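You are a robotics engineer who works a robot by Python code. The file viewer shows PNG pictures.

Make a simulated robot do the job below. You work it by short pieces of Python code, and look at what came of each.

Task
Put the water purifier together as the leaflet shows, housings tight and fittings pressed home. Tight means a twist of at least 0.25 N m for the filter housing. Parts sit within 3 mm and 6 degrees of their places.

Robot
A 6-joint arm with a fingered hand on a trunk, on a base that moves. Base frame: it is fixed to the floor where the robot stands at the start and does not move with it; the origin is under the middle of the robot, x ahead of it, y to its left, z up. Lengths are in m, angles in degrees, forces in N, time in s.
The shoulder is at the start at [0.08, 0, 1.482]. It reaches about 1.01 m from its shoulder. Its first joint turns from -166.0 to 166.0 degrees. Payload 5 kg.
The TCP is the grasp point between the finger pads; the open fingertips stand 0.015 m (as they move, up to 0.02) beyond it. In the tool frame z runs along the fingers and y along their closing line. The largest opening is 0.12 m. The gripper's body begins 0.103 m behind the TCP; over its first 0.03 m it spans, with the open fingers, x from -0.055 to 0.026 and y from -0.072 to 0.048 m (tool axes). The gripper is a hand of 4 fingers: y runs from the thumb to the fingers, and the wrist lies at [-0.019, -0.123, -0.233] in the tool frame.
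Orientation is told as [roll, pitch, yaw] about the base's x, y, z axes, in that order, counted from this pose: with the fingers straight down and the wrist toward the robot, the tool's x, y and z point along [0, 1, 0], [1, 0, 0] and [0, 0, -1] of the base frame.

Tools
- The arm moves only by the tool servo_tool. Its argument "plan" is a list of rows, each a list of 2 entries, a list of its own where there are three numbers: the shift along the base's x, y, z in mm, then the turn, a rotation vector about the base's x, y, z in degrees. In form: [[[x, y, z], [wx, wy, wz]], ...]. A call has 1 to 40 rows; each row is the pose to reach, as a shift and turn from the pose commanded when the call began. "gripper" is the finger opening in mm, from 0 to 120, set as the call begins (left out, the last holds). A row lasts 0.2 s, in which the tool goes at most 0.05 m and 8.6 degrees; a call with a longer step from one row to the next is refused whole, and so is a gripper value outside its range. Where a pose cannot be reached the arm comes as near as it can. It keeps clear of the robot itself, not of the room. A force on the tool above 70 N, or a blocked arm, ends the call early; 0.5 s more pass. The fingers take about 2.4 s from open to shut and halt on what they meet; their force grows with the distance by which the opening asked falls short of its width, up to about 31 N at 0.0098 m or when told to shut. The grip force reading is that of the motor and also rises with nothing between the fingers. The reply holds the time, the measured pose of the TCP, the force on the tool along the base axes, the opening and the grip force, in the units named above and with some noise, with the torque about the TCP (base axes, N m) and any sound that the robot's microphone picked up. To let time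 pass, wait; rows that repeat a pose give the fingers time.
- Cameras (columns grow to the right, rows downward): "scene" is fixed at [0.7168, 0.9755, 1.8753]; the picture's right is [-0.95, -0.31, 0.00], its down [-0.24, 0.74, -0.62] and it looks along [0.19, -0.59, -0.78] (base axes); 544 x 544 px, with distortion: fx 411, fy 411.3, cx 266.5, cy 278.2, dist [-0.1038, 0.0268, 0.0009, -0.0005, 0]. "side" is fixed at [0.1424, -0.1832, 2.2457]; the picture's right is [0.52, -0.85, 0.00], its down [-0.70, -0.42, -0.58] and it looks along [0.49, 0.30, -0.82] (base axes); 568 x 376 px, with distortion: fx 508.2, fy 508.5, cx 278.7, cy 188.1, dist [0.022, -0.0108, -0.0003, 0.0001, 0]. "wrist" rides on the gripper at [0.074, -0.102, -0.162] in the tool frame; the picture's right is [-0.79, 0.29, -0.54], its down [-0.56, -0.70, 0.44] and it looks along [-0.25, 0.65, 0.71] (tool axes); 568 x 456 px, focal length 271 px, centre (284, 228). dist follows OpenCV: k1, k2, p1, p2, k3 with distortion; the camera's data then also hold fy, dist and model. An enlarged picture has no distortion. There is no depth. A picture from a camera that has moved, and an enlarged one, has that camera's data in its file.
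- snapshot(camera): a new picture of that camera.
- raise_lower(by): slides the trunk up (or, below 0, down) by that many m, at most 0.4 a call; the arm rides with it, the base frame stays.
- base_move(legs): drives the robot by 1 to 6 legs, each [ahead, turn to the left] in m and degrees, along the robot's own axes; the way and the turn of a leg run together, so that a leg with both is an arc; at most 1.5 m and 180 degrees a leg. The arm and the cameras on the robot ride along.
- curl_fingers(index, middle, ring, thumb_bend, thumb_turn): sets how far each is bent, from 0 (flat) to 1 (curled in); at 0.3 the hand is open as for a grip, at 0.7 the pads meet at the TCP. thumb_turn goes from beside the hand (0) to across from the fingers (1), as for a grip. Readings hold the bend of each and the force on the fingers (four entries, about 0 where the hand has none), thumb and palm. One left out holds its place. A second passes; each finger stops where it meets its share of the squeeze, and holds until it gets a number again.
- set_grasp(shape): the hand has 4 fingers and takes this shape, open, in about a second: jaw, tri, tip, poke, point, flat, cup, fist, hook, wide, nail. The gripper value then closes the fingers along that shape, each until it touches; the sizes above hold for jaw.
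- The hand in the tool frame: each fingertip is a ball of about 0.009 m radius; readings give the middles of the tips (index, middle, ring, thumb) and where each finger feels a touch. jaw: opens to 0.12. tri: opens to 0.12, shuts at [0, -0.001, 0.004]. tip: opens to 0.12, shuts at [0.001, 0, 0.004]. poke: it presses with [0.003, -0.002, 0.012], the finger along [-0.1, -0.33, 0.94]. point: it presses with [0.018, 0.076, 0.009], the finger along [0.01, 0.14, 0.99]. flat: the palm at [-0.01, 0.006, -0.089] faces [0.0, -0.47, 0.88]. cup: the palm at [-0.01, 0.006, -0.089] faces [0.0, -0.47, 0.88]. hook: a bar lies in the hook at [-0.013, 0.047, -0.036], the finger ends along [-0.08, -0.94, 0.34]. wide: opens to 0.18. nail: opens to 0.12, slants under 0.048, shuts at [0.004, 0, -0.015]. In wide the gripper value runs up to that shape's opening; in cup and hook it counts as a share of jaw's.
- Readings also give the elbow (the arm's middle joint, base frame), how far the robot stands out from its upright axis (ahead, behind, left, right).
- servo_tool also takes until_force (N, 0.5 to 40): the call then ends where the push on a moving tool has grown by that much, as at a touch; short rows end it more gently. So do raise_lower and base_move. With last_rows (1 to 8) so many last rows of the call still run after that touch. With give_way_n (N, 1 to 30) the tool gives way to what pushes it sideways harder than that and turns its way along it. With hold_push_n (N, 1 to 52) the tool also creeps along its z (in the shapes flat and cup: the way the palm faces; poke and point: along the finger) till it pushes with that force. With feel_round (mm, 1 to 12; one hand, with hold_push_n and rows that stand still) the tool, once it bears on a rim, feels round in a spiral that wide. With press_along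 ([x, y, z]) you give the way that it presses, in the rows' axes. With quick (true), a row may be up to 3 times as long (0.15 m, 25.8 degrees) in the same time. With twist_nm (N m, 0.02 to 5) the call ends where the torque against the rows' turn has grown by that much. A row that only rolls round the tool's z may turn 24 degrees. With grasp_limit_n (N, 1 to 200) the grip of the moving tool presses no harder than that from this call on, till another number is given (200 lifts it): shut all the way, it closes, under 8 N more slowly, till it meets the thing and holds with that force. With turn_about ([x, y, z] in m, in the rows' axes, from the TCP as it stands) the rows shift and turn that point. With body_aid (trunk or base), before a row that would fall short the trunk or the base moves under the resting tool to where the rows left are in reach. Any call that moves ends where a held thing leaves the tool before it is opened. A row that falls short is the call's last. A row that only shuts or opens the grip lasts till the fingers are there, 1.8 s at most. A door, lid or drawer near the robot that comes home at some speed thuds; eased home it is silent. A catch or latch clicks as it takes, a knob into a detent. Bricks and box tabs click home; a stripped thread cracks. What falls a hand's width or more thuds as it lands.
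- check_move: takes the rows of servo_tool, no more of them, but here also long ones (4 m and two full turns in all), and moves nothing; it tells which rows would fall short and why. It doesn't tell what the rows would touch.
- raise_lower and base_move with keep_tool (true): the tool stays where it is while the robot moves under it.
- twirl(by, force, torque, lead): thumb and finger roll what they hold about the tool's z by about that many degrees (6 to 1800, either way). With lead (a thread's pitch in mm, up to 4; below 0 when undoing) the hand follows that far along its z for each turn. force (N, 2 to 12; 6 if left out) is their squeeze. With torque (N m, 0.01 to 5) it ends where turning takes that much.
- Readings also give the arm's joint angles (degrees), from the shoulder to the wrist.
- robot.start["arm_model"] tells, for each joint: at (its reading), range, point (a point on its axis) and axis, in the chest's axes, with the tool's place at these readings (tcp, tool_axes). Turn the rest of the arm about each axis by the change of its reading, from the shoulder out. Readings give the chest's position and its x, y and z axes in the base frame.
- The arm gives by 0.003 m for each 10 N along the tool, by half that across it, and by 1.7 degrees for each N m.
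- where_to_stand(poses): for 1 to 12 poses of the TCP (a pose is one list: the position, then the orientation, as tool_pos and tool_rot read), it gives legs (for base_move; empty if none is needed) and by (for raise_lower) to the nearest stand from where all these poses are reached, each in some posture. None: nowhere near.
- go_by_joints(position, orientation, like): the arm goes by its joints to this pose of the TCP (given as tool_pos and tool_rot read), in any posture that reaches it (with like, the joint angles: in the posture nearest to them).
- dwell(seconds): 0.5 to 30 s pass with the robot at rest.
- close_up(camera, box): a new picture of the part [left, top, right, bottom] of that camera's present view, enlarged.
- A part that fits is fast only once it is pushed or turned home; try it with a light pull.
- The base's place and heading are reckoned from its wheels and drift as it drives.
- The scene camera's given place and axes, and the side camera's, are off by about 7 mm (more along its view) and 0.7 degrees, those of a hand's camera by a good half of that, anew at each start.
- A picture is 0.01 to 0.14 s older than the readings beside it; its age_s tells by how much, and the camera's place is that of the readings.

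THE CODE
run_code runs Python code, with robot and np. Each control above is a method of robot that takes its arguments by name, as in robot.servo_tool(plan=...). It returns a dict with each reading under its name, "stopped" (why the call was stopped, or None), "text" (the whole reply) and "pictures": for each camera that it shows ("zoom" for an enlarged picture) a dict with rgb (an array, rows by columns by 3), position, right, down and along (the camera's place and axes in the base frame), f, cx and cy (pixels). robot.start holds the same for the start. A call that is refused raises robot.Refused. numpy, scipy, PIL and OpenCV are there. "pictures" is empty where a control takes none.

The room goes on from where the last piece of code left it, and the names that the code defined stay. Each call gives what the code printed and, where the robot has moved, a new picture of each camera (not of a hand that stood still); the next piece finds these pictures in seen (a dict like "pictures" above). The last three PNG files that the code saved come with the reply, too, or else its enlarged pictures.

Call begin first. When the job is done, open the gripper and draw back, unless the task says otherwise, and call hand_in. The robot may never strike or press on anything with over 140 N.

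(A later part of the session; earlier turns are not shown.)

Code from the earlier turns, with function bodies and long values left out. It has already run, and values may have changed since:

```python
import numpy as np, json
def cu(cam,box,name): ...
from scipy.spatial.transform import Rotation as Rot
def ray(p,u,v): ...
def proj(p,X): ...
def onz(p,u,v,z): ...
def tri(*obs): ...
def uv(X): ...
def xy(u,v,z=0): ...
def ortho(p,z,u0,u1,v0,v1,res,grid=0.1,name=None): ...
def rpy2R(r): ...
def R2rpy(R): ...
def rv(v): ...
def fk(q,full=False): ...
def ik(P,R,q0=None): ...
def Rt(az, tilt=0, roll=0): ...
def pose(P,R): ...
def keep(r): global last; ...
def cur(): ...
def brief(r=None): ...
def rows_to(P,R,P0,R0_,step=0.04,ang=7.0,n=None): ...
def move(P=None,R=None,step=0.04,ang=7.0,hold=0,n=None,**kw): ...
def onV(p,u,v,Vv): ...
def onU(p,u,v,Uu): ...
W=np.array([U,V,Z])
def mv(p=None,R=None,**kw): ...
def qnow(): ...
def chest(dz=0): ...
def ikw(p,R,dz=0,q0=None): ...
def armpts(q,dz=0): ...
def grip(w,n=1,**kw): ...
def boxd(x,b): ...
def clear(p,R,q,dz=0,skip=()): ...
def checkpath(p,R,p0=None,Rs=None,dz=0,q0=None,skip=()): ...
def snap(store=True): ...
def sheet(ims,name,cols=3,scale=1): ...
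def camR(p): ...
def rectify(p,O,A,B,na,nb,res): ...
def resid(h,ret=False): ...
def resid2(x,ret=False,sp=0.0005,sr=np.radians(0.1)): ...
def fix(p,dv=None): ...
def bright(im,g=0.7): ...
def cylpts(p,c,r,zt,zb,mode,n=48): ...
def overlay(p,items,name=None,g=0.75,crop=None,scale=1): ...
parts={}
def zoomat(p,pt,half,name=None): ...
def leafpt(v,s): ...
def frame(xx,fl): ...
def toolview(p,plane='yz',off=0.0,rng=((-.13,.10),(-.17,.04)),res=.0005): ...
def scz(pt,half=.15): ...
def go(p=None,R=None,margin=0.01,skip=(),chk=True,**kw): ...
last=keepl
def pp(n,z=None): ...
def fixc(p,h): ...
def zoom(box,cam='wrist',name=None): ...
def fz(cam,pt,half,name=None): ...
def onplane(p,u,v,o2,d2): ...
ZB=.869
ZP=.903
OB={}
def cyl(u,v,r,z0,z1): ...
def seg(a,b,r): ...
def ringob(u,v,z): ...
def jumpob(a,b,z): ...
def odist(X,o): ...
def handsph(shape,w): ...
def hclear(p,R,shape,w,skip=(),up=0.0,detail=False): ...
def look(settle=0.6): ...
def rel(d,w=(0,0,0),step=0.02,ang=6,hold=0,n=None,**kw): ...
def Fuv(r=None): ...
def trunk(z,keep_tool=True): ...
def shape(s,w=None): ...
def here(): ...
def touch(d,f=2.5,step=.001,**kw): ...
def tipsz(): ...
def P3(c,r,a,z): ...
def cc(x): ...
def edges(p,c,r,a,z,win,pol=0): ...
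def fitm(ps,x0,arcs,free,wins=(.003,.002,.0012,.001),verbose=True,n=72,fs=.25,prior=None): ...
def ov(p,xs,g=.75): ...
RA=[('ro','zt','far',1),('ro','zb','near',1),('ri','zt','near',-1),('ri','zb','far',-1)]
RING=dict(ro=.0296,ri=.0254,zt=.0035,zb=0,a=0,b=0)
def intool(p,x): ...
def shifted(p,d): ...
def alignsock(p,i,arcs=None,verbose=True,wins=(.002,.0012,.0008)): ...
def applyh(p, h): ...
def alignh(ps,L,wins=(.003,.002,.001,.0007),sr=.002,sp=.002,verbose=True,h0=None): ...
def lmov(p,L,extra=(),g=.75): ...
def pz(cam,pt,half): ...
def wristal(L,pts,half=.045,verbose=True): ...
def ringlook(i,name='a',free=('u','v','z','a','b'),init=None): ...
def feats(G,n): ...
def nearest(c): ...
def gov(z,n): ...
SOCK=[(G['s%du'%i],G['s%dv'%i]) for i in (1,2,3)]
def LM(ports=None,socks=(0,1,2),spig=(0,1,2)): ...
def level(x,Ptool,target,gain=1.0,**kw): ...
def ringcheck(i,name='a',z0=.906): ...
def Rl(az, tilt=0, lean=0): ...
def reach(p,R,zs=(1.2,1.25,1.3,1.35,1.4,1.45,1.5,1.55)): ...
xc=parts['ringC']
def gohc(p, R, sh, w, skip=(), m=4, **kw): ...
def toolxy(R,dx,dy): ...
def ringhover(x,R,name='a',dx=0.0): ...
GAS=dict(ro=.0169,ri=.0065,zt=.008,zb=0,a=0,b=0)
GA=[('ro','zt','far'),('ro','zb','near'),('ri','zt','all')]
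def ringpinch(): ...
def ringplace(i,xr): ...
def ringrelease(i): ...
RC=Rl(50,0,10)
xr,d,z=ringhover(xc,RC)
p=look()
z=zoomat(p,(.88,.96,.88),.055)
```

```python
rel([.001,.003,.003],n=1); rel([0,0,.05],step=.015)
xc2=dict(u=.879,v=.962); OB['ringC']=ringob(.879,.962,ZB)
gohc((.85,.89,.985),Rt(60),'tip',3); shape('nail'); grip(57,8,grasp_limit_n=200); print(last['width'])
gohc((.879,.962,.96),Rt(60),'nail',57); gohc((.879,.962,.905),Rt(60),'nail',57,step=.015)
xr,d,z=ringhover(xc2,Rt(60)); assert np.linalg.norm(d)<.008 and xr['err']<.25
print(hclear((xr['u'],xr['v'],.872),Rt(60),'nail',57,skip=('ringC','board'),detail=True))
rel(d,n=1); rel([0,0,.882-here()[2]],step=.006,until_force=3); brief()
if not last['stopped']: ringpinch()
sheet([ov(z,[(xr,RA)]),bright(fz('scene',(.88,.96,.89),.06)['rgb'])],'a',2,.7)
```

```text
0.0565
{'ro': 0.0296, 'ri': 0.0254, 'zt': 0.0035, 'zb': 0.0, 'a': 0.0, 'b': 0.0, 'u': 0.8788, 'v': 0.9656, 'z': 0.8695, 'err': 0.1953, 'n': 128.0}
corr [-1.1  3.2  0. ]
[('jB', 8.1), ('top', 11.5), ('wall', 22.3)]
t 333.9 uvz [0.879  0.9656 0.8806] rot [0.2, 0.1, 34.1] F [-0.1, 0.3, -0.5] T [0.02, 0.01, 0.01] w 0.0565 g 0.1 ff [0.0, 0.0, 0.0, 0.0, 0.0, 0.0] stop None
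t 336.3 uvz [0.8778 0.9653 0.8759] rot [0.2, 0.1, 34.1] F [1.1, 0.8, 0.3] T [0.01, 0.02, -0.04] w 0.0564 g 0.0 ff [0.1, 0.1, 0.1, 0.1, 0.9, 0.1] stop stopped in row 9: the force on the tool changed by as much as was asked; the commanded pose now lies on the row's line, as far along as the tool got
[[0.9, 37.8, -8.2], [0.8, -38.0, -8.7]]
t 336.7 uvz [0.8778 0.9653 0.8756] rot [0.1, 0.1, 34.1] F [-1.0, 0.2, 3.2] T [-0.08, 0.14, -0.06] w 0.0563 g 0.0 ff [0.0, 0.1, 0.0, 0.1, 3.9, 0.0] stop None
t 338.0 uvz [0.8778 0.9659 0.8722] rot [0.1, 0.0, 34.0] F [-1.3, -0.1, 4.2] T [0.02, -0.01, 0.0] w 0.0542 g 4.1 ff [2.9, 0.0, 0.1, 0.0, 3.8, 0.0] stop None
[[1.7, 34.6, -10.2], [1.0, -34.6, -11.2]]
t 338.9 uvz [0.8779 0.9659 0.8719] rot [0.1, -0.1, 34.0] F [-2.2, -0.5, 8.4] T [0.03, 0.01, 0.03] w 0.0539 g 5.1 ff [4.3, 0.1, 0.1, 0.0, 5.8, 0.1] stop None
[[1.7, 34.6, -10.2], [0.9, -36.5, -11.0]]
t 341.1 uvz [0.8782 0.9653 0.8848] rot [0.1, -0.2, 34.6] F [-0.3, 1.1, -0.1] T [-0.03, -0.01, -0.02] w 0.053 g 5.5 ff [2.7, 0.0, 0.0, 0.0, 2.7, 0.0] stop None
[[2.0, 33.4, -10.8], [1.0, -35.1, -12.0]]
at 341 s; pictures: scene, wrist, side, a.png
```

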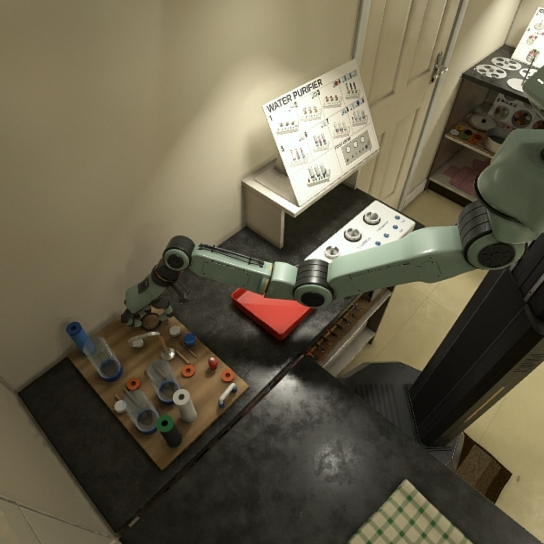

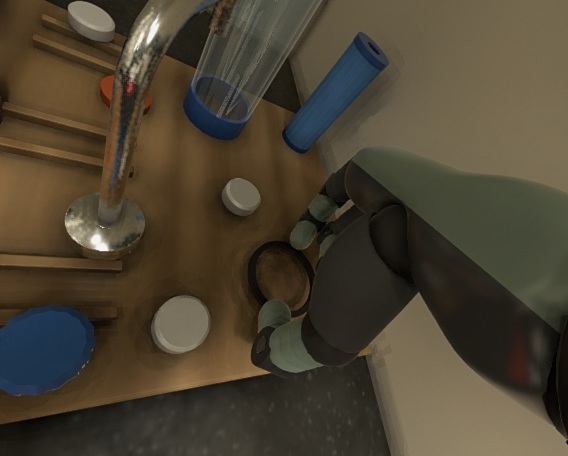

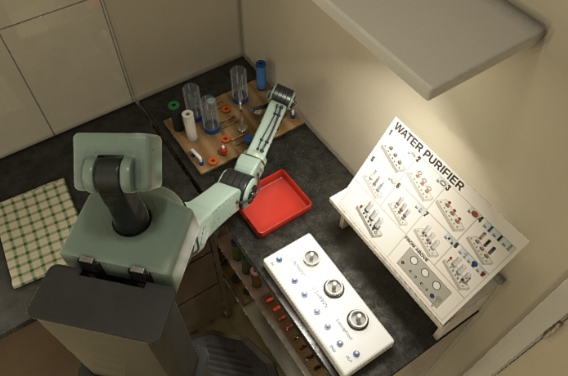

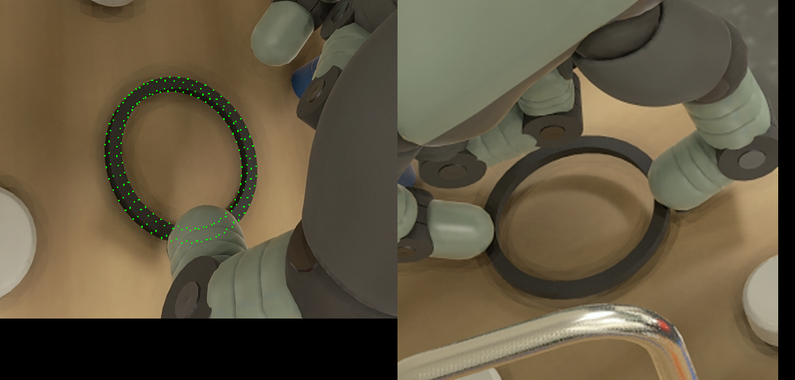

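```python
del OB['ringC']
go((.875,.945,.98),step=.02); go((.78,.78,1.0),Rt(45),step=.03,ang=4); trunk(1.50)
go((.67,.55,1.0),Rt(0),step=.03,ang=5); go((*SOCK[0],.975),Rt(-10),step=.03); go((*SOCK[0],.931),step=.012)
def wristal(L,pts,half=.045,verbose=True,box=(0,150,380,456)):
    p=look(); ps=[zoom(list(box))]
    h=alignh(ps,L,verbose=verbose); zs=[applyh(zoomat(p,c,half),h) for c in pts]
    P=W@(xy(.63,.3,.91)+Rot.from_rotvec(W.T@h[3:6]).as_matrix()@(W.T@p['P']-xy(.63,.3,.91)))+h[:3]
    return P,zs,applyh(ps[0],h),p
xr,off=ringlook(0); brief()
```

```text
align mm [-0.7  -0.49  0.06] deg [0.02 0.33 0.11] err 0.09 127
{'ro': 0.0296, 'ri': 0.0254, 'zt': 0.0035, 'zb': 0.0, 'a': 0.0252, 'b': 0.0179, 'u': 0.6608, 'v': 0.4201, 'z': 0.9274, 'err': 0.185, 'n': 235.0}
ring off mm [-0.36 -1.62] z 0.9274 tilt [1.4 1. ] tool [0.6602 0.4204 0.9305]
t 353.5 uvz [0.6615 0.4216 0.9306] rot [0.1, 0.1, -35.7] F [-0.8, -0.3, -0.1] T [0.01, -0.05, 0.04] w 0.0523 g 5.0 ff [2.8, 0.1, 0.1, 0.1, 2.7, 0.1] stop None
at 354 s; pictures: scene, wrist, side, a.png
```

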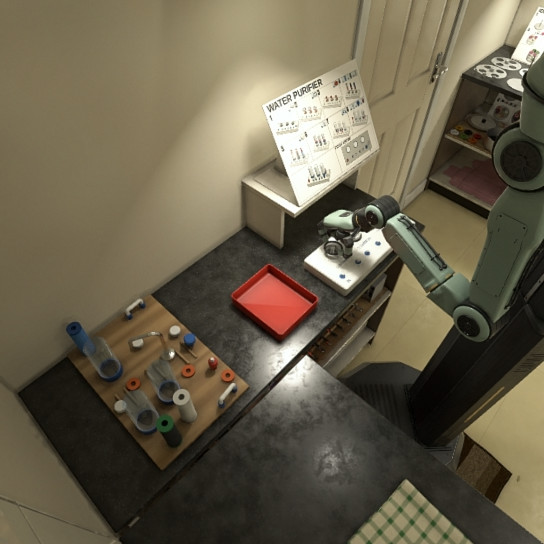

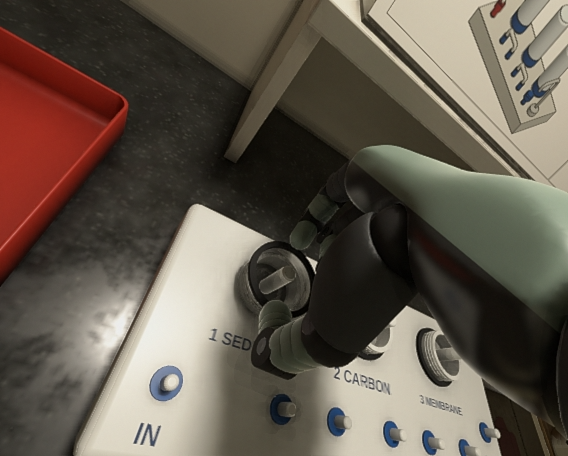

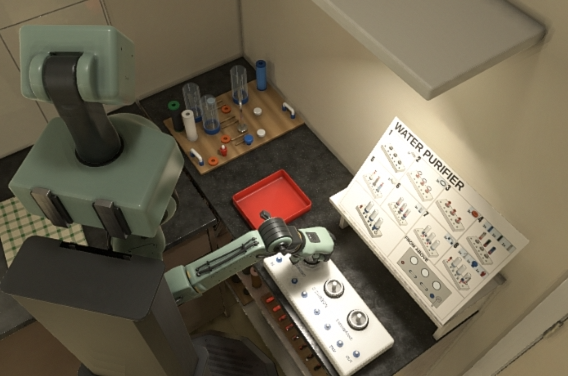

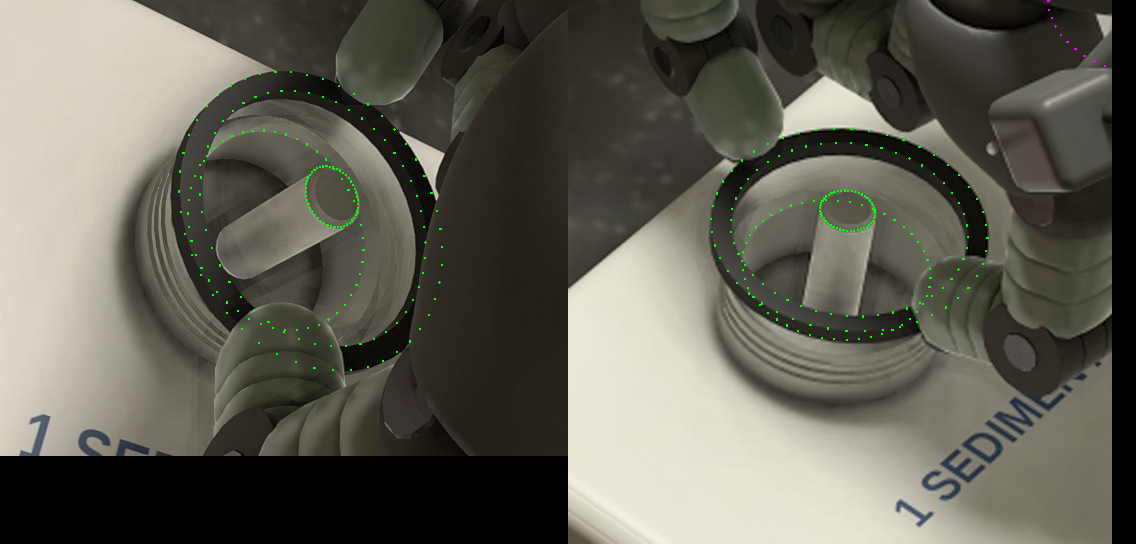

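```python
xr=ringplace(0,xr)
if abs(xr['b'])<.1 and abs(xr['a'])<.1 and xr['z']<.9135:
    ringrelease(0)
for n in ('gasA','gasB','gasC'):
    x=parts[n]
    for sh,zz in (('tip',.887),('nail',.868)):
        res=sorted([(hclear((x['u'],x['v'],zz),Rt(az),sh,40,skip=(n,'board','top'),up=.16),az) for az in range(-60,151,5)],reverse=True)[:4]
        print(n,sh,[(r_,reach((x['u'],x['v'],zz),Rt(r_[1]),zs=(1.25,1.35,1.45,1.5))) for r_ in res])
```

```text
level [ 1.  -1.4  0. ] [ 0.3  1.3 -3.9]
align mm [-1.88  0.22 -0.92] deg [ 0.02  0.57 -0.  ] err 0.11 123
{'ro': 0.0296, 'ri': 0.0254, 'zt': 0.0035, 'zb': 0.0, 'a': 0.0123, 'b': -0.0009, 'u': 0.6611, 'v': 0.422, 'z': 0.9244, 'err': 0.1717, 'n': 232.0}
ring off mm [-0.09  0.37] z 0.9244 tilt [ 0.7 -0.1] tool [0.6605 0.4223 0.9273]
t 358.0 uvz [0.6621 0.4215 0.9149] rot [1.4, -0.9, -35.7] F [-0.6, 0.4, -0.7] T [0.0, -0.05, -0.03] w 0.0523 g 5.5 ff [2.8, 0.1, 0.1, 0.0, 2.7, 0.0] stop None
align mm [ 0.15 -0.46 -1.35] deg [-0.02  0.09  0.17] err 0.1 120
off [ 0.22 -0.45] z 0.9115 tilt [-0.8  0.4] 0.14 tool [0.6608 0.4209 0.9139]
align mm [-2.05 -0.45  0.51] deg [0.02 0.49 0.09] err 0.14 150
off [-0.41  0.04] z 0.9028 tilt [-0.3  0.9] 0.1 tool [0.6605 0.4213 0.9628]
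gasA tip [(((6.4, 'inl'), 110), [1.25, 1.35, 1.45, 1.5]), (((6.3, 'inl'), 105), [1.25, 1.35, 1.45, 1.5]), (((5.9, 'inl'), 100), [1.25, 1.35, 1.45, 1.5]), (((5.3, 'jA'), 115), [1.35, 1.45, 1.5])]
gasA nail [(((-1.5, 'inl'), 100), [1.25, 1.35, 1.45, 1.5]), (((-1.9, 'jA'), 115), [1.25, 1.35, 1.45, 1.5]), (((-2.0, 'jA'), -60), [1.45, 1.5]), (((-2.1, 'inl'), 110), [1.25, 1.35, 1.45, 1.5])]
gasB tip [(((15.0, 'inl'), 25), [1.25, 1.35, 1.45, 1.5]), (((14.9, 'rails'), 20), [1.25, 1.35, 1.45, 1.5]), (((12.7, 'rails'), 15), [1.25, 1.35, 1.45, 1.5]), (((11.9, 'inl'), 30), [1.25, 1.35, 1.45, 1.5])]
gasB nail [(((8.7, 'fau'), 25), [1.25, 1.35, 1.45, 1.5]), (((5.9, 'inl'), 30), [1.25, 1.35, 1.45, 1.5]), (((5.5, 'fau'), 20), [1.25, 1.35, 1.45, 1.5]), (((2.9, 'fau'), 15), [1.25, 1.35, 1.45, 1.5])]
gasC tip [(((-0.2, 'hB'), -30), []), (((-0.4, 'rails'), -35), []), (((-1.5, 'rails'), -40), []), (((-2.3, 'rails'), -45), [])]
gasC nail [(((-8.4, 'fau'), -55), []), (((-9.6, 'hB'), -15), []), (((-10.5, 'hB'), -50), []), (((-11.1, 'hC'), 45), [1.25, 1.35])]
at 364 s; pictures: scene, wrist, side, a.png, b.png
```

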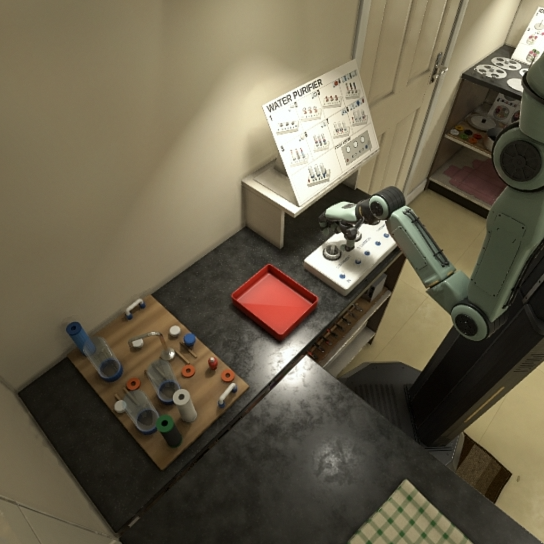

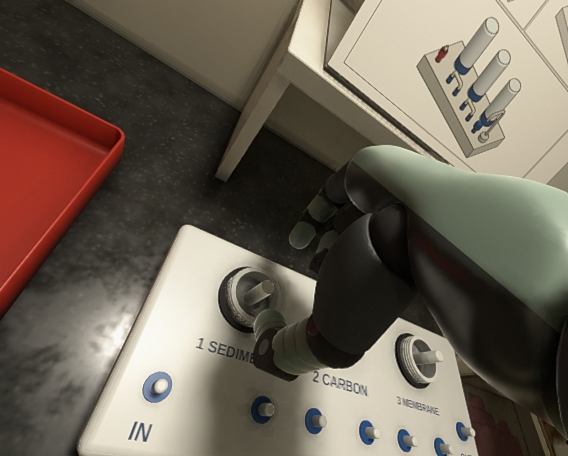

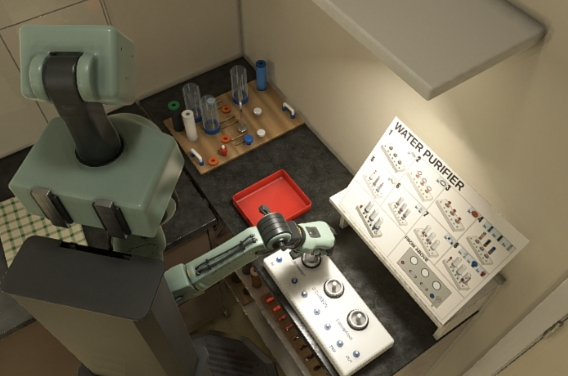

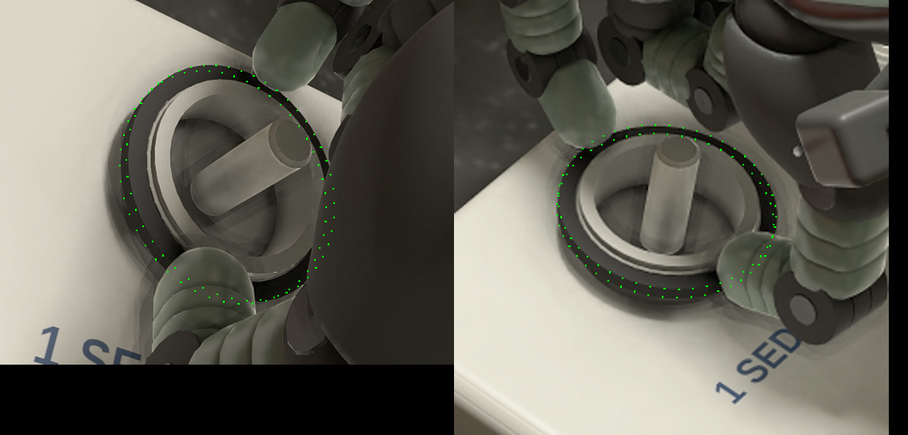

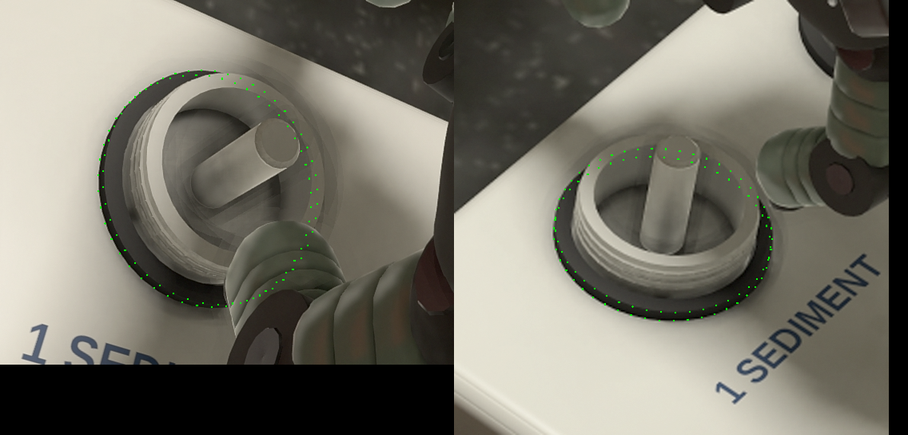

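```python
def setw(w,lim=200):
    r=grip(w,1,grasp_limit_n=lim)
    for _ in range(6):
        if abs(last['width']*1000-w)<1.5: break
        keep(robot.dwell(seconds=.5))
    return last['width']
def squeeze(w,lim,tmax=8):
    grip(w,1,grasp_limit_n=lim); w0=1
    for _ in range(tmax):
        if abs(last['width']-w0)<.0006 and last['grip_force']>.6*min(lim,25): break
        w0=last['width']; keep(robot.dwell(seconds=.5))
    brief(); print(tipsz())
def hover(x,model,arcs,zb,R,half=.04,dx=0,dy=0,zc=None,wins=(.004,.002,.001,.001)):
    p=look(); z=zoomat(p,(x['u'],x['v'],zb+.005 if zc is None else zc),half)
    g=fitm([z],dict(model,u=x['u'],v=x['v'],z=zb),arcs,['u','v'],wins=wins,verbose=False)
    d=np.array([g['u'],g['v'],0])-p['P']-toolxy(R,dx,dy); d[2]=0; print('seen',round(g['u'],4),round(g['v'],4),'err',round(g['err'],2),g['n'],'corr',(d*1000).round(1))
    return g,d,z
go((.665,.47,1.0),Rt(0)); go((.69,.70,1.02),Rt(20)); shape('tip'); setw(42)
x=parts['gasB']; R=Rt(25)
gohc((x['u']-.01,x['v']-.03,1.02),R,'tip',42); gohc((x['u'],x['v'],1.0),R,'tip',42); gohc((x['u'],x['v'],.915),R,'tip',42,step=.015)
g,d,z=hover(x,GAS,GA,.8697,R,dx=.0003); assert np.linalg.norm(d)<.005 and g['err']<.3
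rel(d,n=1); rel([0,0,.894-here()[2]],step=.006,until_force=3); touch([0,0,-.012],f=2.5); brief()
squeeze(20,5); p=look(); zg=zoomat(p,(x['u'],x['v'],.88),.04); g0=fitm([zg],dict(GAS,u=g['u'],v=g['v'],z=.8697),GA,['u','v']); print(intool(p,g0))
rel([0,0,.006],step=.002); rel([0,0,.02],step=.005); brief(); p=look(); z2=zoomat(p,(x['u'],x['v'],.90),.04)
sheet([ov(z,[(g,GA)]),ov(zg,[(g0,GA)]),bright(z2['rgb'])],'a',3,.7)
```

```text
seen 0.6885 0.9862 err 0.19 134 corr [0.3 0.1 0. ]
t 380.1 uvz [0.6869 0.9843 0.8872] rot [0.0, 0.0, -0.5] F [0.7, 0.0, 0.6] T [0.03, -0.05, 0.01] w 0.0426 g 0.1 ff [0.6, 0.0, 0.0, 0.0, 0.0, 0.0] stop stopped in row 11: the force on the tool changed by as much as was asked; the commanded pose now lies on the row's line, as far along as the tool got
t 382.0 uvz [0.6871 0.9843 0.8872] rot [0.0, 0.1, -0.5] F [-0.6, 0.0, 1.1] T [-0.02, 0.04, 0.0] w 0.03 g 4.5 ff [2.6, 0.0, 0.0, 0.1, 3.0, 0.1] stop None
[[0.6, 22.3, 4.0], [0.6, -23.0, 2.9]]
{'ro': 0.0169, 'ri': 0.0065, 'zt': 0.008, 'zb': 0.0, 'a': 0.0, 'b': 0.0, 'u': 0.6872, 'v': 0.9858, 'z': 0.8697, 'err': 0.2018, 'n': 127.0}
[ 0.0013 -0.      0.018 ]
t 385.0 uvz [0.6881 0.9857 0.9139] rot [0.0, 0.0, -0.5] F [0.1, 0.4, -0.4] T [0.0, -0.04, 0.03] w 0.0225 g 0.1 ff [0.1, 0.0, 0.0, 0.0, 0.0, 0.0] stop None
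at 386 s; pictures: scene, wrist, side, a.png
```

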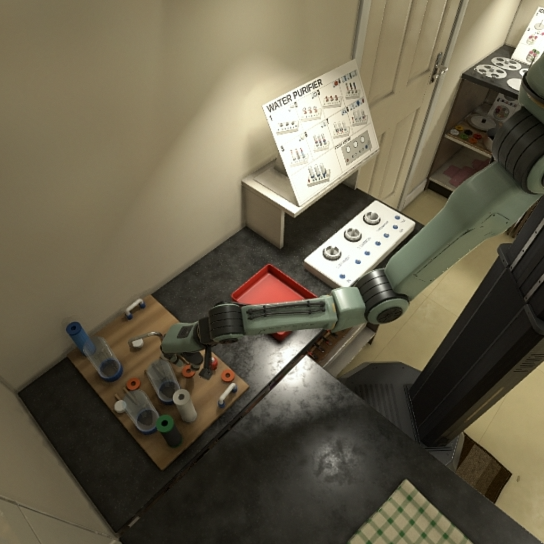

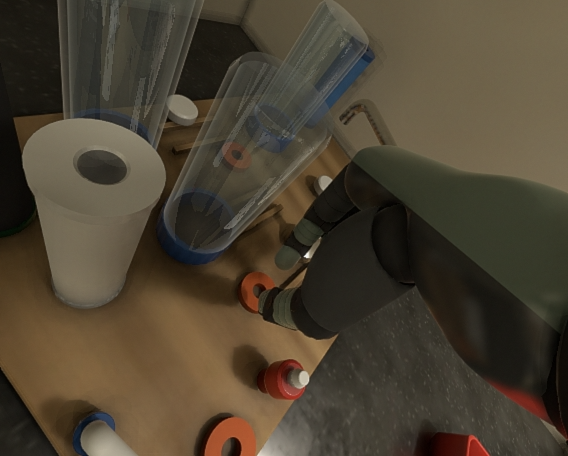

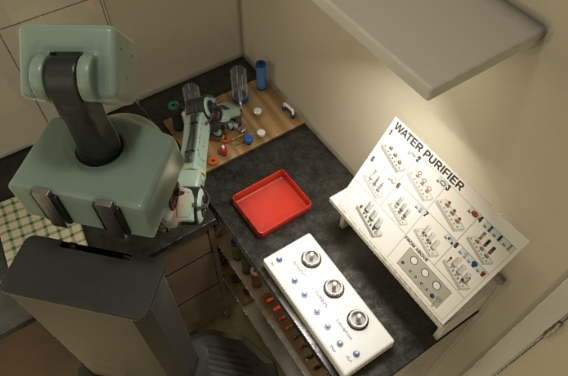

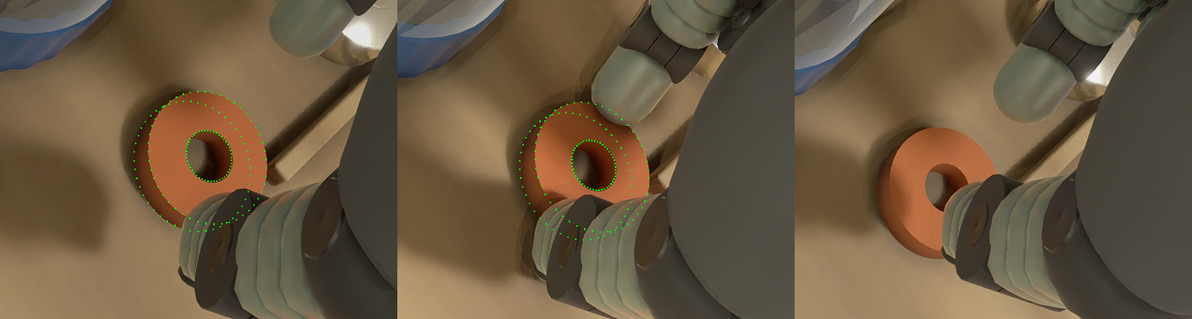

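```python
gohc((x['u'],x['v'],1.0),R,'tip',22,step=.02); gohc((.69,.82,1.03),R,'tip',22); shape('nail'); setw(42)
gohc((x['u']-.005,x['v']-.02,1.03),R,'nail',42); gohc((x['u'],x['v'],1.0),R,'nail',42); gohc((x['u'],x['v'],.90),R,'nail',42,step=.015)
g,d,z=hover(x,GAS,GA,.8697,R,dx=.003); assert np.linalg.norm(d)<.007 and g['err']<.3
print(hclear(here()+d-[0,0,.032],R,'nail',42,skip=('gasB','board'),detail=True))
rel(d,n=1); rel([0,0,.876-here()[2]],step=.006,until_force=3); touch([0,0,-.014],f=3); rel([0,0,-.001],n=1); brief(); print(tipsz())
squeeze(20,5); p=look(); zg=zoomat(p,(x['u'],x['v'],.88),.04); g0=fitm([zg],dict(GAS,u=g['u'],v=g['v'],z=.8697),GA,['u','v']); print(intool(p,g0))
rel([0,0,.006],step=.002); rel([0,0,.012],step=.004); brief(); p=look(); z2=zoomat(p,(x['u'],x['v'],.89),.04)
sheet([ov(z,[(g,GA)]),ov(zg,[(g0,GA)]),bright(z2['rgb'])],'a',3,.7)
```

```text
seen 0.6878 0.9866 err 0.14 123 corr [ 0.4 -3.   0. ]
[('fau', 5.8), ('inl', 6.4), ('tap', 14.5)]
t 403.3 uvz [0.6867 0.984  0.867 ] rot [0.0, -0.3, -0.6] F [-1.2, -0.7, 3.9] T [0.03, -0.14, 0.0] w 0.0417 g 0.0 ff [4.1, 0.0, 0.1, 0.1, 0.0, 0.0] stop None
[[2.2, 30.1, -14.9], [3.5, -31.3, -15.9]]
t 405.4 uvz [0.6886 0.9845 0.8665] rot [0.0, -0.2, -0.6] F [1.2, -0.6, 2.9] T [0.02, -0.01, 0.04] w 0.0275 g 5.3 ff [4.9, 0.1, 0.0, 0.0, 3.6, 0.0] stop None
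[[5.0, 22.7, -14.6], [2.6, -22.9, -17.0]]
{'ro': 0.0169, 'ri': 0.0065, 'zt': 0.008, 'zb': 0.0, 'a': 0.0, 'b': 0.0, 'u': 0.6856, 'v': 0.9878, 'z': 0.8697, 'err': 0.143, 'n': 133.0}
[ 0.0043 -0.0011 -0.0054]
t 407.9 uvz [0.6875 0.9833 0.882 ] rot [0.0, -0.2, -0.6] F [-0.4, 0.3, -0.4] T [0.01, 0.02, 0.01] w 0.0263 g 4.9 ff [3.5, 0.0, 0.0, 0.0, 3.8, 0.1] stop None
at 408 s; pictures: scene, wrist, side, a.png
```

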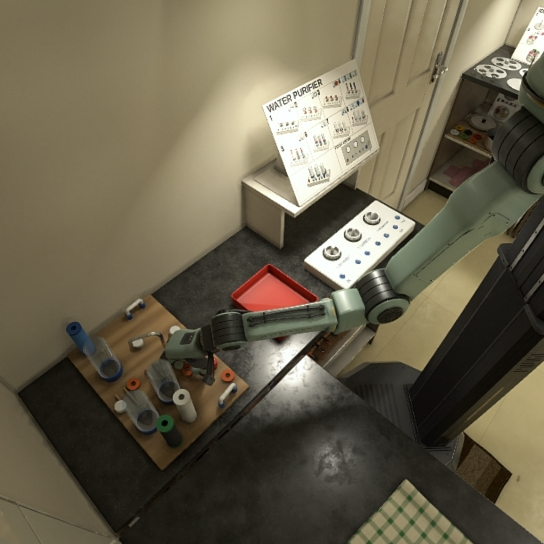

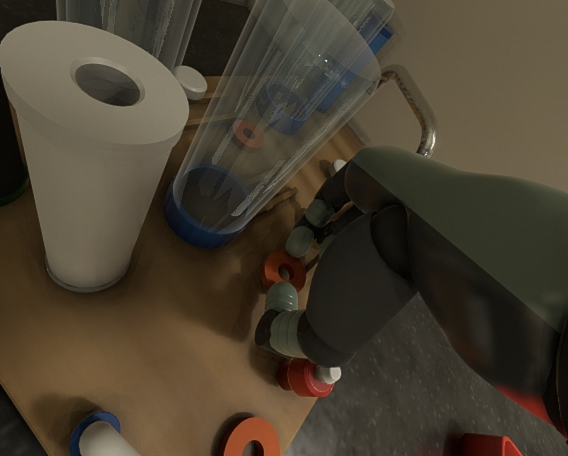

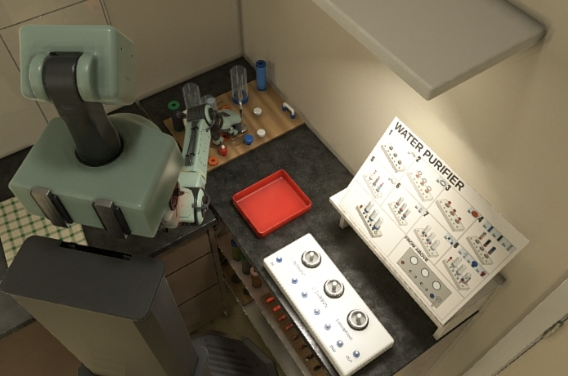

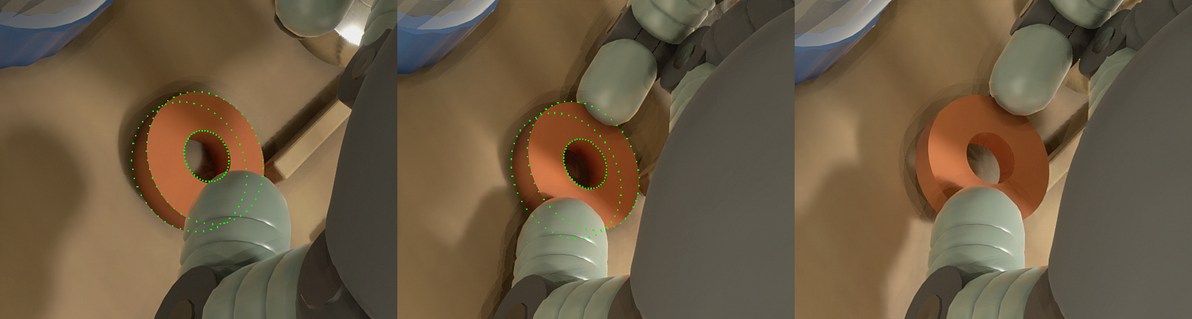

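```python
del OB['gasB']
def partlook(i,model,arcs,tl,name='a',free=('u','v','z','a','b'),target=None,half=.035,L=None,zc=None,inits=((0,0),),side=False):
    tg=SOCK[i] if target is None else target
    p0=here()+(W@cur()[1])@np.array(tl)
    c=(p0[0],p0[1],p0[2] if zc is None else zc)
    P,(z,),full,p=wristal(LM(socks=[j for j in range(3) if j!=i]) if L is None else L,[c],half=half); ps=[z,pz('scene',c,half*1.2)]
    if side: ps.append(pz('side',c,half*1.2))
    c0=P+(W@p['R'])@np.array(tl); best=None
    for a_,b_ in inits:
        x=fitm(ps,dict(model,u=c0[0],v=c0[1],z=c0[2],a=a_,b=b_),arcs,list(free),wins=(.003,.002,.001,.0007),verbose=False)
        if best is None or x['err']<best['err']: best=x
    x=best; sheet([lmov(q,LM(),[(x,arcs)]) for q in ps],name,3,.8)
    off=np.array([x['u']-tg[0],x['v']-tg[1]]); x['P']=P; x['tl']=(W@p['R']).T@(np.array([x['u'],x['v'],x['z']])-P)
    print('off mm',(off*1000).round(2),'z',round(x['z'],4),'tilt',np.degrees([x['a'],x['b']]).round(1),'err',round(x['err'],2),'tool',P,'in tool',(x['tl']*1000).round(1))
    return x,off
def over(tg,z,R,tl): return np.array([tg[0],tg[1],z])-(W@R)@np.array(tl)
h=here(); gohc((h[0],h[1],.96),R,'nail',27,step=.015); gohc((h[0],h[1]-.02,1.02),R,'nail',27,step=.02); gohc((.69,.78,1.02),Rt(15),'nail',27,step=.03); brief()
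tl=(.004,-.001,-.005); R=Rt(-10)
go((.67,.55,1.0),Rt(-5),step=.035); go(over(SOCK[2],.985,R,tl),R,step=.035); go(over(SOCK[2],.949,R,tl),step=.012)
xr,off=partlook(2,GAS,GA,tl,inits=((0,0),(0,.2),(0,-.2))); brief()
```

```text
t 413.1 uvz [0.6892 0.7798 1.0207] rot [-0.2, 0.0, -10.4] F [-0.9, 0.3, -0.1] T [-0.04, -0.03, -0.03] w 0.0263 g 4.4 ff [3.5, 0.0, 0.0, 0.1, 3.5, 0.0] stop None
align mm [-0.49 -0.57  0.24] deg [-0.02  0.18  0.03] err 0.09 213
off mm [ 1.81 -1.94] z 0.9414 tilt [-2.1  8.5] err 0.13 tool [0.6626 0.1976 0.943 ] in tool [2.6 1.1 1.6]
t 419.6 uvz [0.6626 0.1999 0.9422] rot [0.0, 0.2, -35.5] F [-0.6, -0.3, 0.4] T [-0.02, 0.0, 0.01] w 0.0262 g 4.8 ff [3.4, 0.1, 0.0, 0.1, 3.3, 0.0] stop None
at 420 s; pictures: scene, wrist, side, a.png
```

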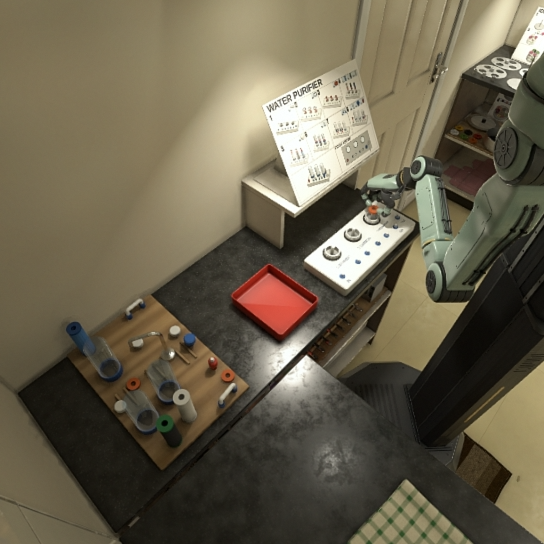

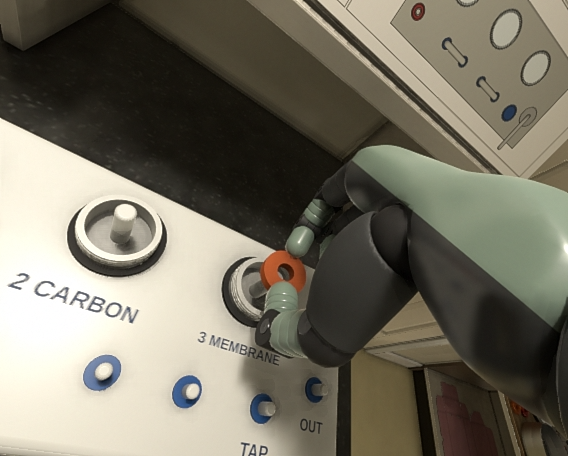

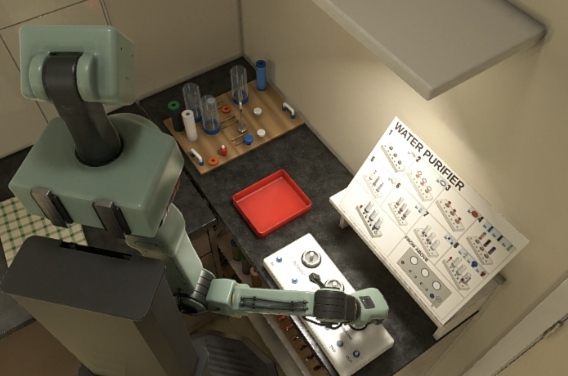

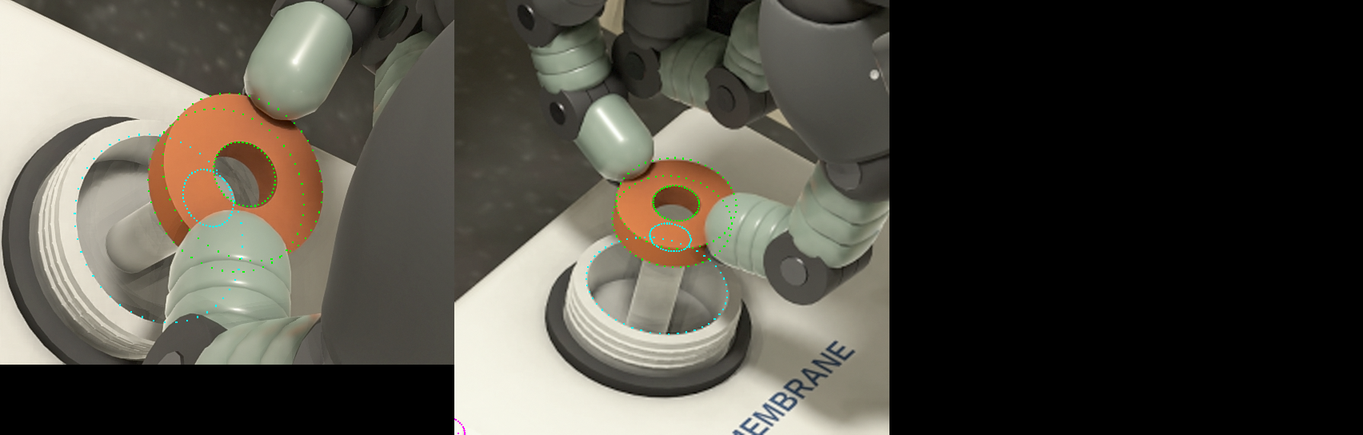

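```python
def gasplace(i,xr):
    level(xr,xr['P'],(*SOCK[i],.9415))
    xr,off=partlook(i,GAS,GA,xr['tl'],name='b')
    assert np.linalg.norm(off)<.002 and abs(xr['b'])<.08
    rel([-off[0],-off[1],0],n=1)
    touch([0,0,.922-xr['z']],f=2.5); brief()
    return partlook(i,GAS,GA,xr['tl'])[0]
xr=gasplace(2,xr)
```

```text
level [ 8.5  2.1 -0. ] [-1.8  1.7 -0.2]
align mm [-0.83  0.01 -0.24] deg [-0.01  0.02  0.06] err 0.09 232
off mm [-0.29 -0.45] z 0.9424 tilt [1.1 0.1] err 0.15 tool [0.6607 0.1989 0.9437] in tool [2.5 1.  1.6]
t 426.2 uvz [0.6621 0.2007 0.9242] rot [8.1, 3.5, -35.2] F [-0.2, 0.2, -0.2] T [0.02, 0.02, 0.01] w 0.0262 g 5.0 ff [3.6, 0.1, 0.1, 0.1, 3.7, 0.0] stop None
align mm [-0.26 -1.02 -0.47] deg [-0.05  0.08 -0.07] err 0.08 230
off mm [ 0.15 -0.19] z 0.9219 tilt [1.2 0.6] err 0.12 tool [0.6614 0.1992 0.9234] in tool [2.4 0.7 1.7]
at 427 s; pictures: scene, wrist, side, b.png, a.png
```

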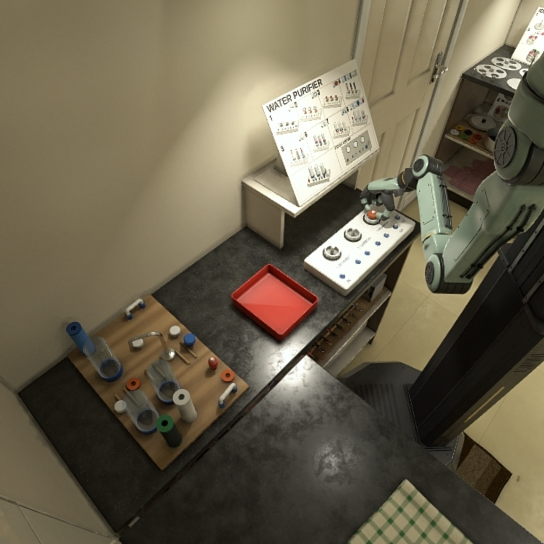

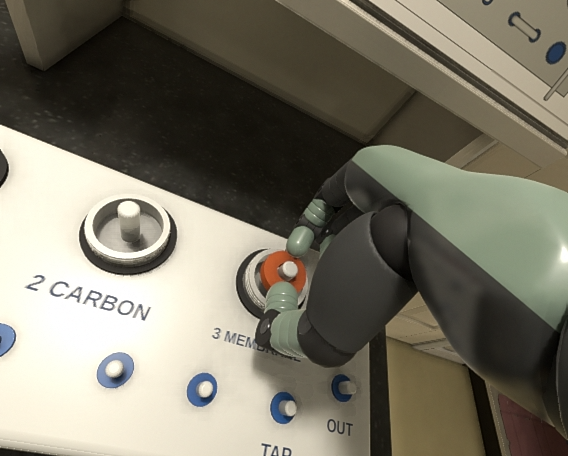

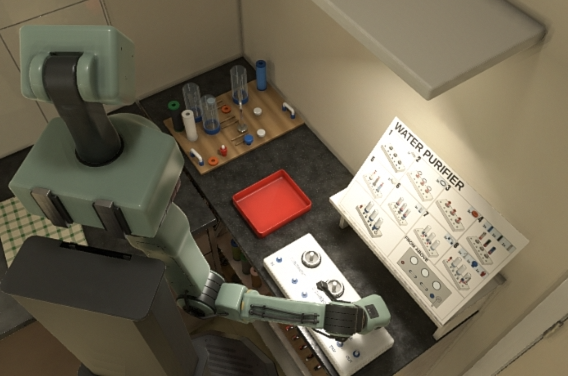

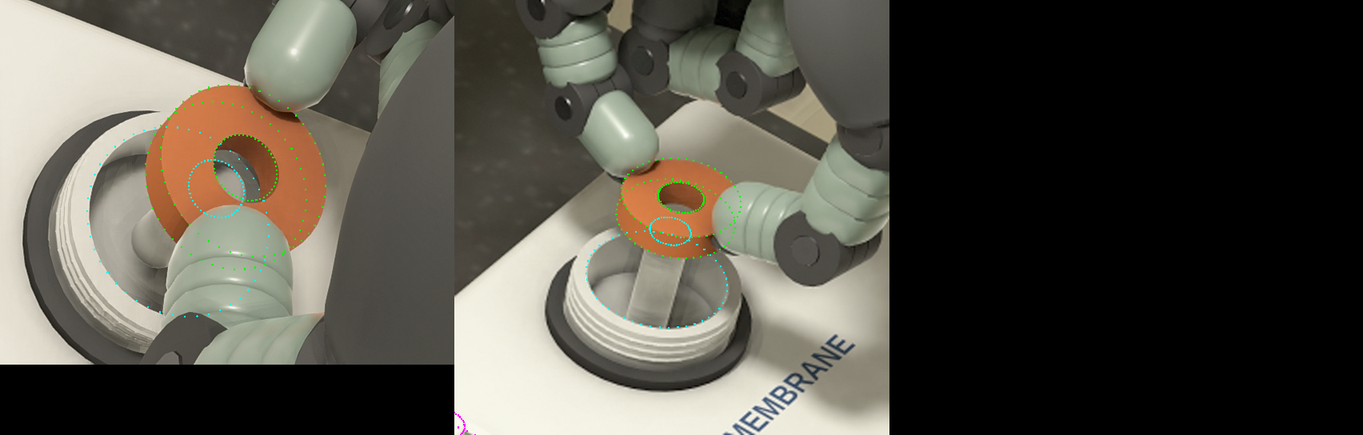

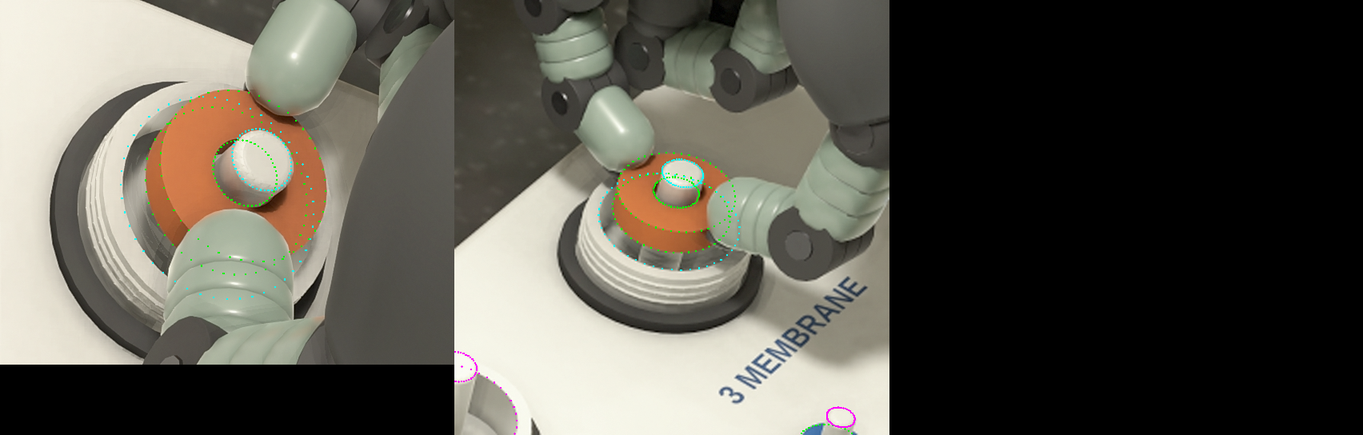

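```python
def gascheck(i,name='a'):
    c=(*SOCK[i],.912); P,(z,),full,p=wristal(LM(),[c],half=.035); s=pz('scene',c,.042); best=None
    for zz in (.903,.906,.910):
        x=fitm([z,s],dict(GAS,u=SOCK[i][0],v=SOCK[i][1],z=zz),[('ro','zt','far')],['z'],wins=(.002,.001,.0007),verbose=False)
        if best is None or x['err']<best['err']: best=x
    print('gasket bottom z',round(best['z'],4),round(best['err'],2)); sheet([ov(q,[(best,[('ro','zt')])]) for q in (z,s)],name,2,.7)
def gasrelease(i):
    touch([0,0,-.006],f=2.5); brief(); setw(36); rel([0,0,.045],step=.01); rel([.02,-.03,.0]); gascheck(i)
gasrelease(2)
x=parts['gasA']
res=[]
for az in list(range(-65,-25,5))+list(range(85,131,5)):
    for lean in (-20,-10,0,10,20):
        res.append((hclear((x['u'],x['v'],.867)-toolxy(Rt(az),.003,0),Rl(az,0,lean),'nail',38,skip=('gasA','board','top'),up=.1),az,lean))
print(sorted(res,reverse=True)[:8])
```

```text
t 428.3 uvz [0.6616 0.2002 0.9175] rot [8.1, 3.5, -35.2] F [0.4, 0.0, 0.0] T [0.0, 0.02, 0.01] w 0.0262 g 5.1 ff [3.6, 0.1, 0.1, 0.0, 3.6, 0.0] stop None
align mm [ 0.07  0.19 -0.12] deg [-0.05  0.18 -0.01] err 0.09 273
gasket bottom z 0.9029 0.23
[((9.7, 'inl'), 85, 20), ((9.2, 'jA'), 90, 20), ((4.3, 'jA'), 95, 20), ((3.6, 'inl'), 100, 10), ((2.7, 'inl'), 95, 10), ((2.3, 'jA'), 105, 10), ((1.9, 'inl'), 90, 10), ((1.6, 'inl'), 85, 10)]
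at 433 s; pictures: scene, wrist, side, a.png
```

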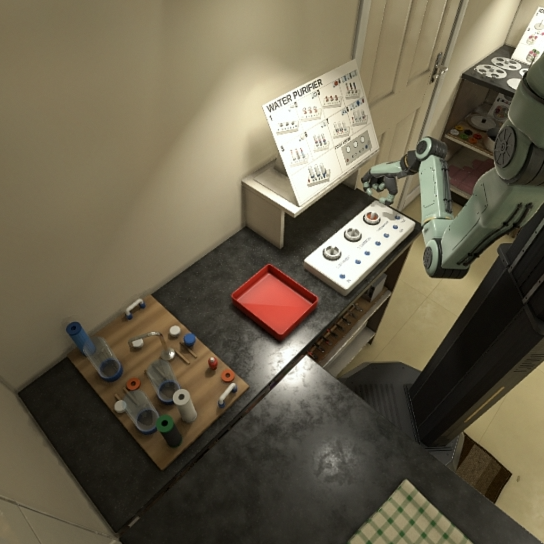

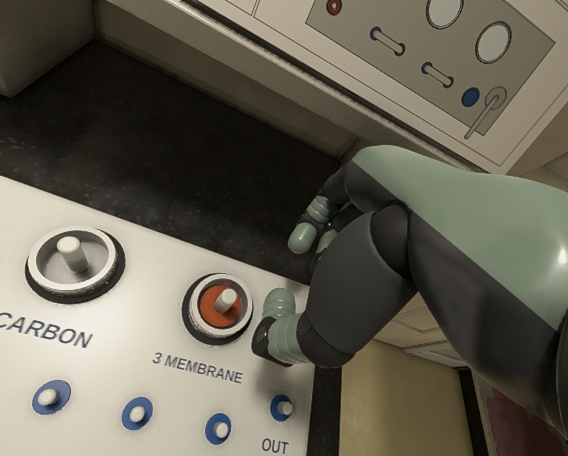

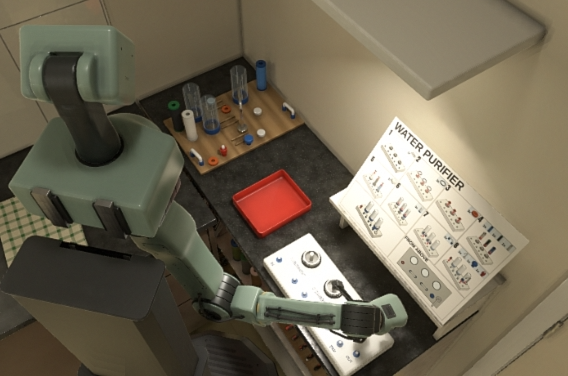

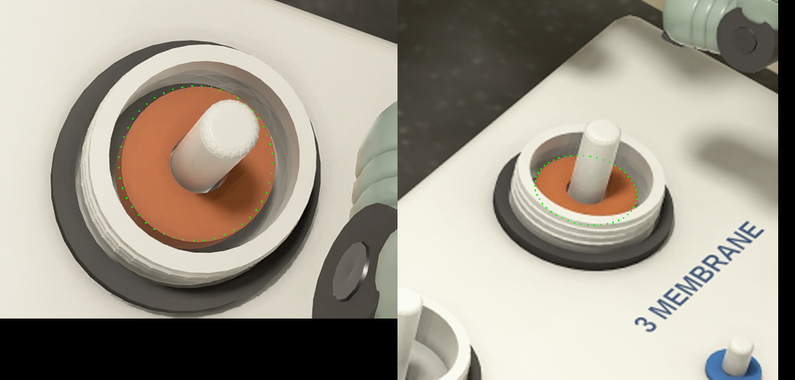

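```python
tl=(.003,0,-.005)
res=[]
for az in range(70,101,5):
    for lean in (12,15,18):
        R=Rl(az,0,lean); res.append((hclear(over((x['u'],x['v']),.872,R,tl),R,'nail',40,skip=('gasA','board','top'),up=.1),az,lean))
res.sort(reverse=True); print(res[:5]); az,lean=res[0][1:]; R=Rl(az,0,lean); print(reach(over((x['u'],x['v']),.872,R,tl),R))
go((.67,.25,1.0),Rt(-10)); go((.68,.56,1.03),Rt(5)); go((.66,.78,1.03),Rt(55)); setw(40)
gohc(over((x['u'],x['v']-.02),1.01,R,tl),R,'nail',40); gohc(over((x['u'],x['v']),.96,R,tl),R,'nail',40); gohc(over((x['u'],x['v']),.905,R,tl),R,'nail',40,step=.015)
def hover(x,model,arcs,zb,tl,half=.04,zc=None,wins=(.004,.002,.001,.001)):
    p=look(); z=zoomat(p,(x['u'],x['v'],zb+.005 if zc is None else zc),half)
    g=fitm([z],dict(model,u=x['u'],v=x['v'],z=zb),arcs,['u','v'],wins=wins,verbose=False)
    d=np.array([g['u'],g['v'],0])-p['P']-(W@p['R'])@np.array(tl); d[2]=0; print('seen',round(g['u'],4),round(g['v'],4),'err',round(g['err'],2),g['n'],'corr',(d*1000).round(1))
    return g,d,z
g,d,z=hover(x,GAS,GA,.8697,tl)
sheet([ov(z,[(g,GA)]),bright(fz('scene',(.6,.93,.9),.08)['rgb'])],'a',2,.7)
```

```text
[((7.5, 'jA'), 95, 18), ((7.5, 'inl'), 90, 18), ((6.7, 'inl'), 85, 18), ((5.7, 'inl'), 95, 15), ((5.0, 'inl'), 90, 15)]
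[1.2, 1.25, 1.3, 1.35, 1.4, 1.45, 1.5, 1.55]
seen 0.6036 0.9217 err 0.13 138 corr [ 0.7 -0.2  0. ]
at 444 s; pictures: scene, wrist, side, a.png
```

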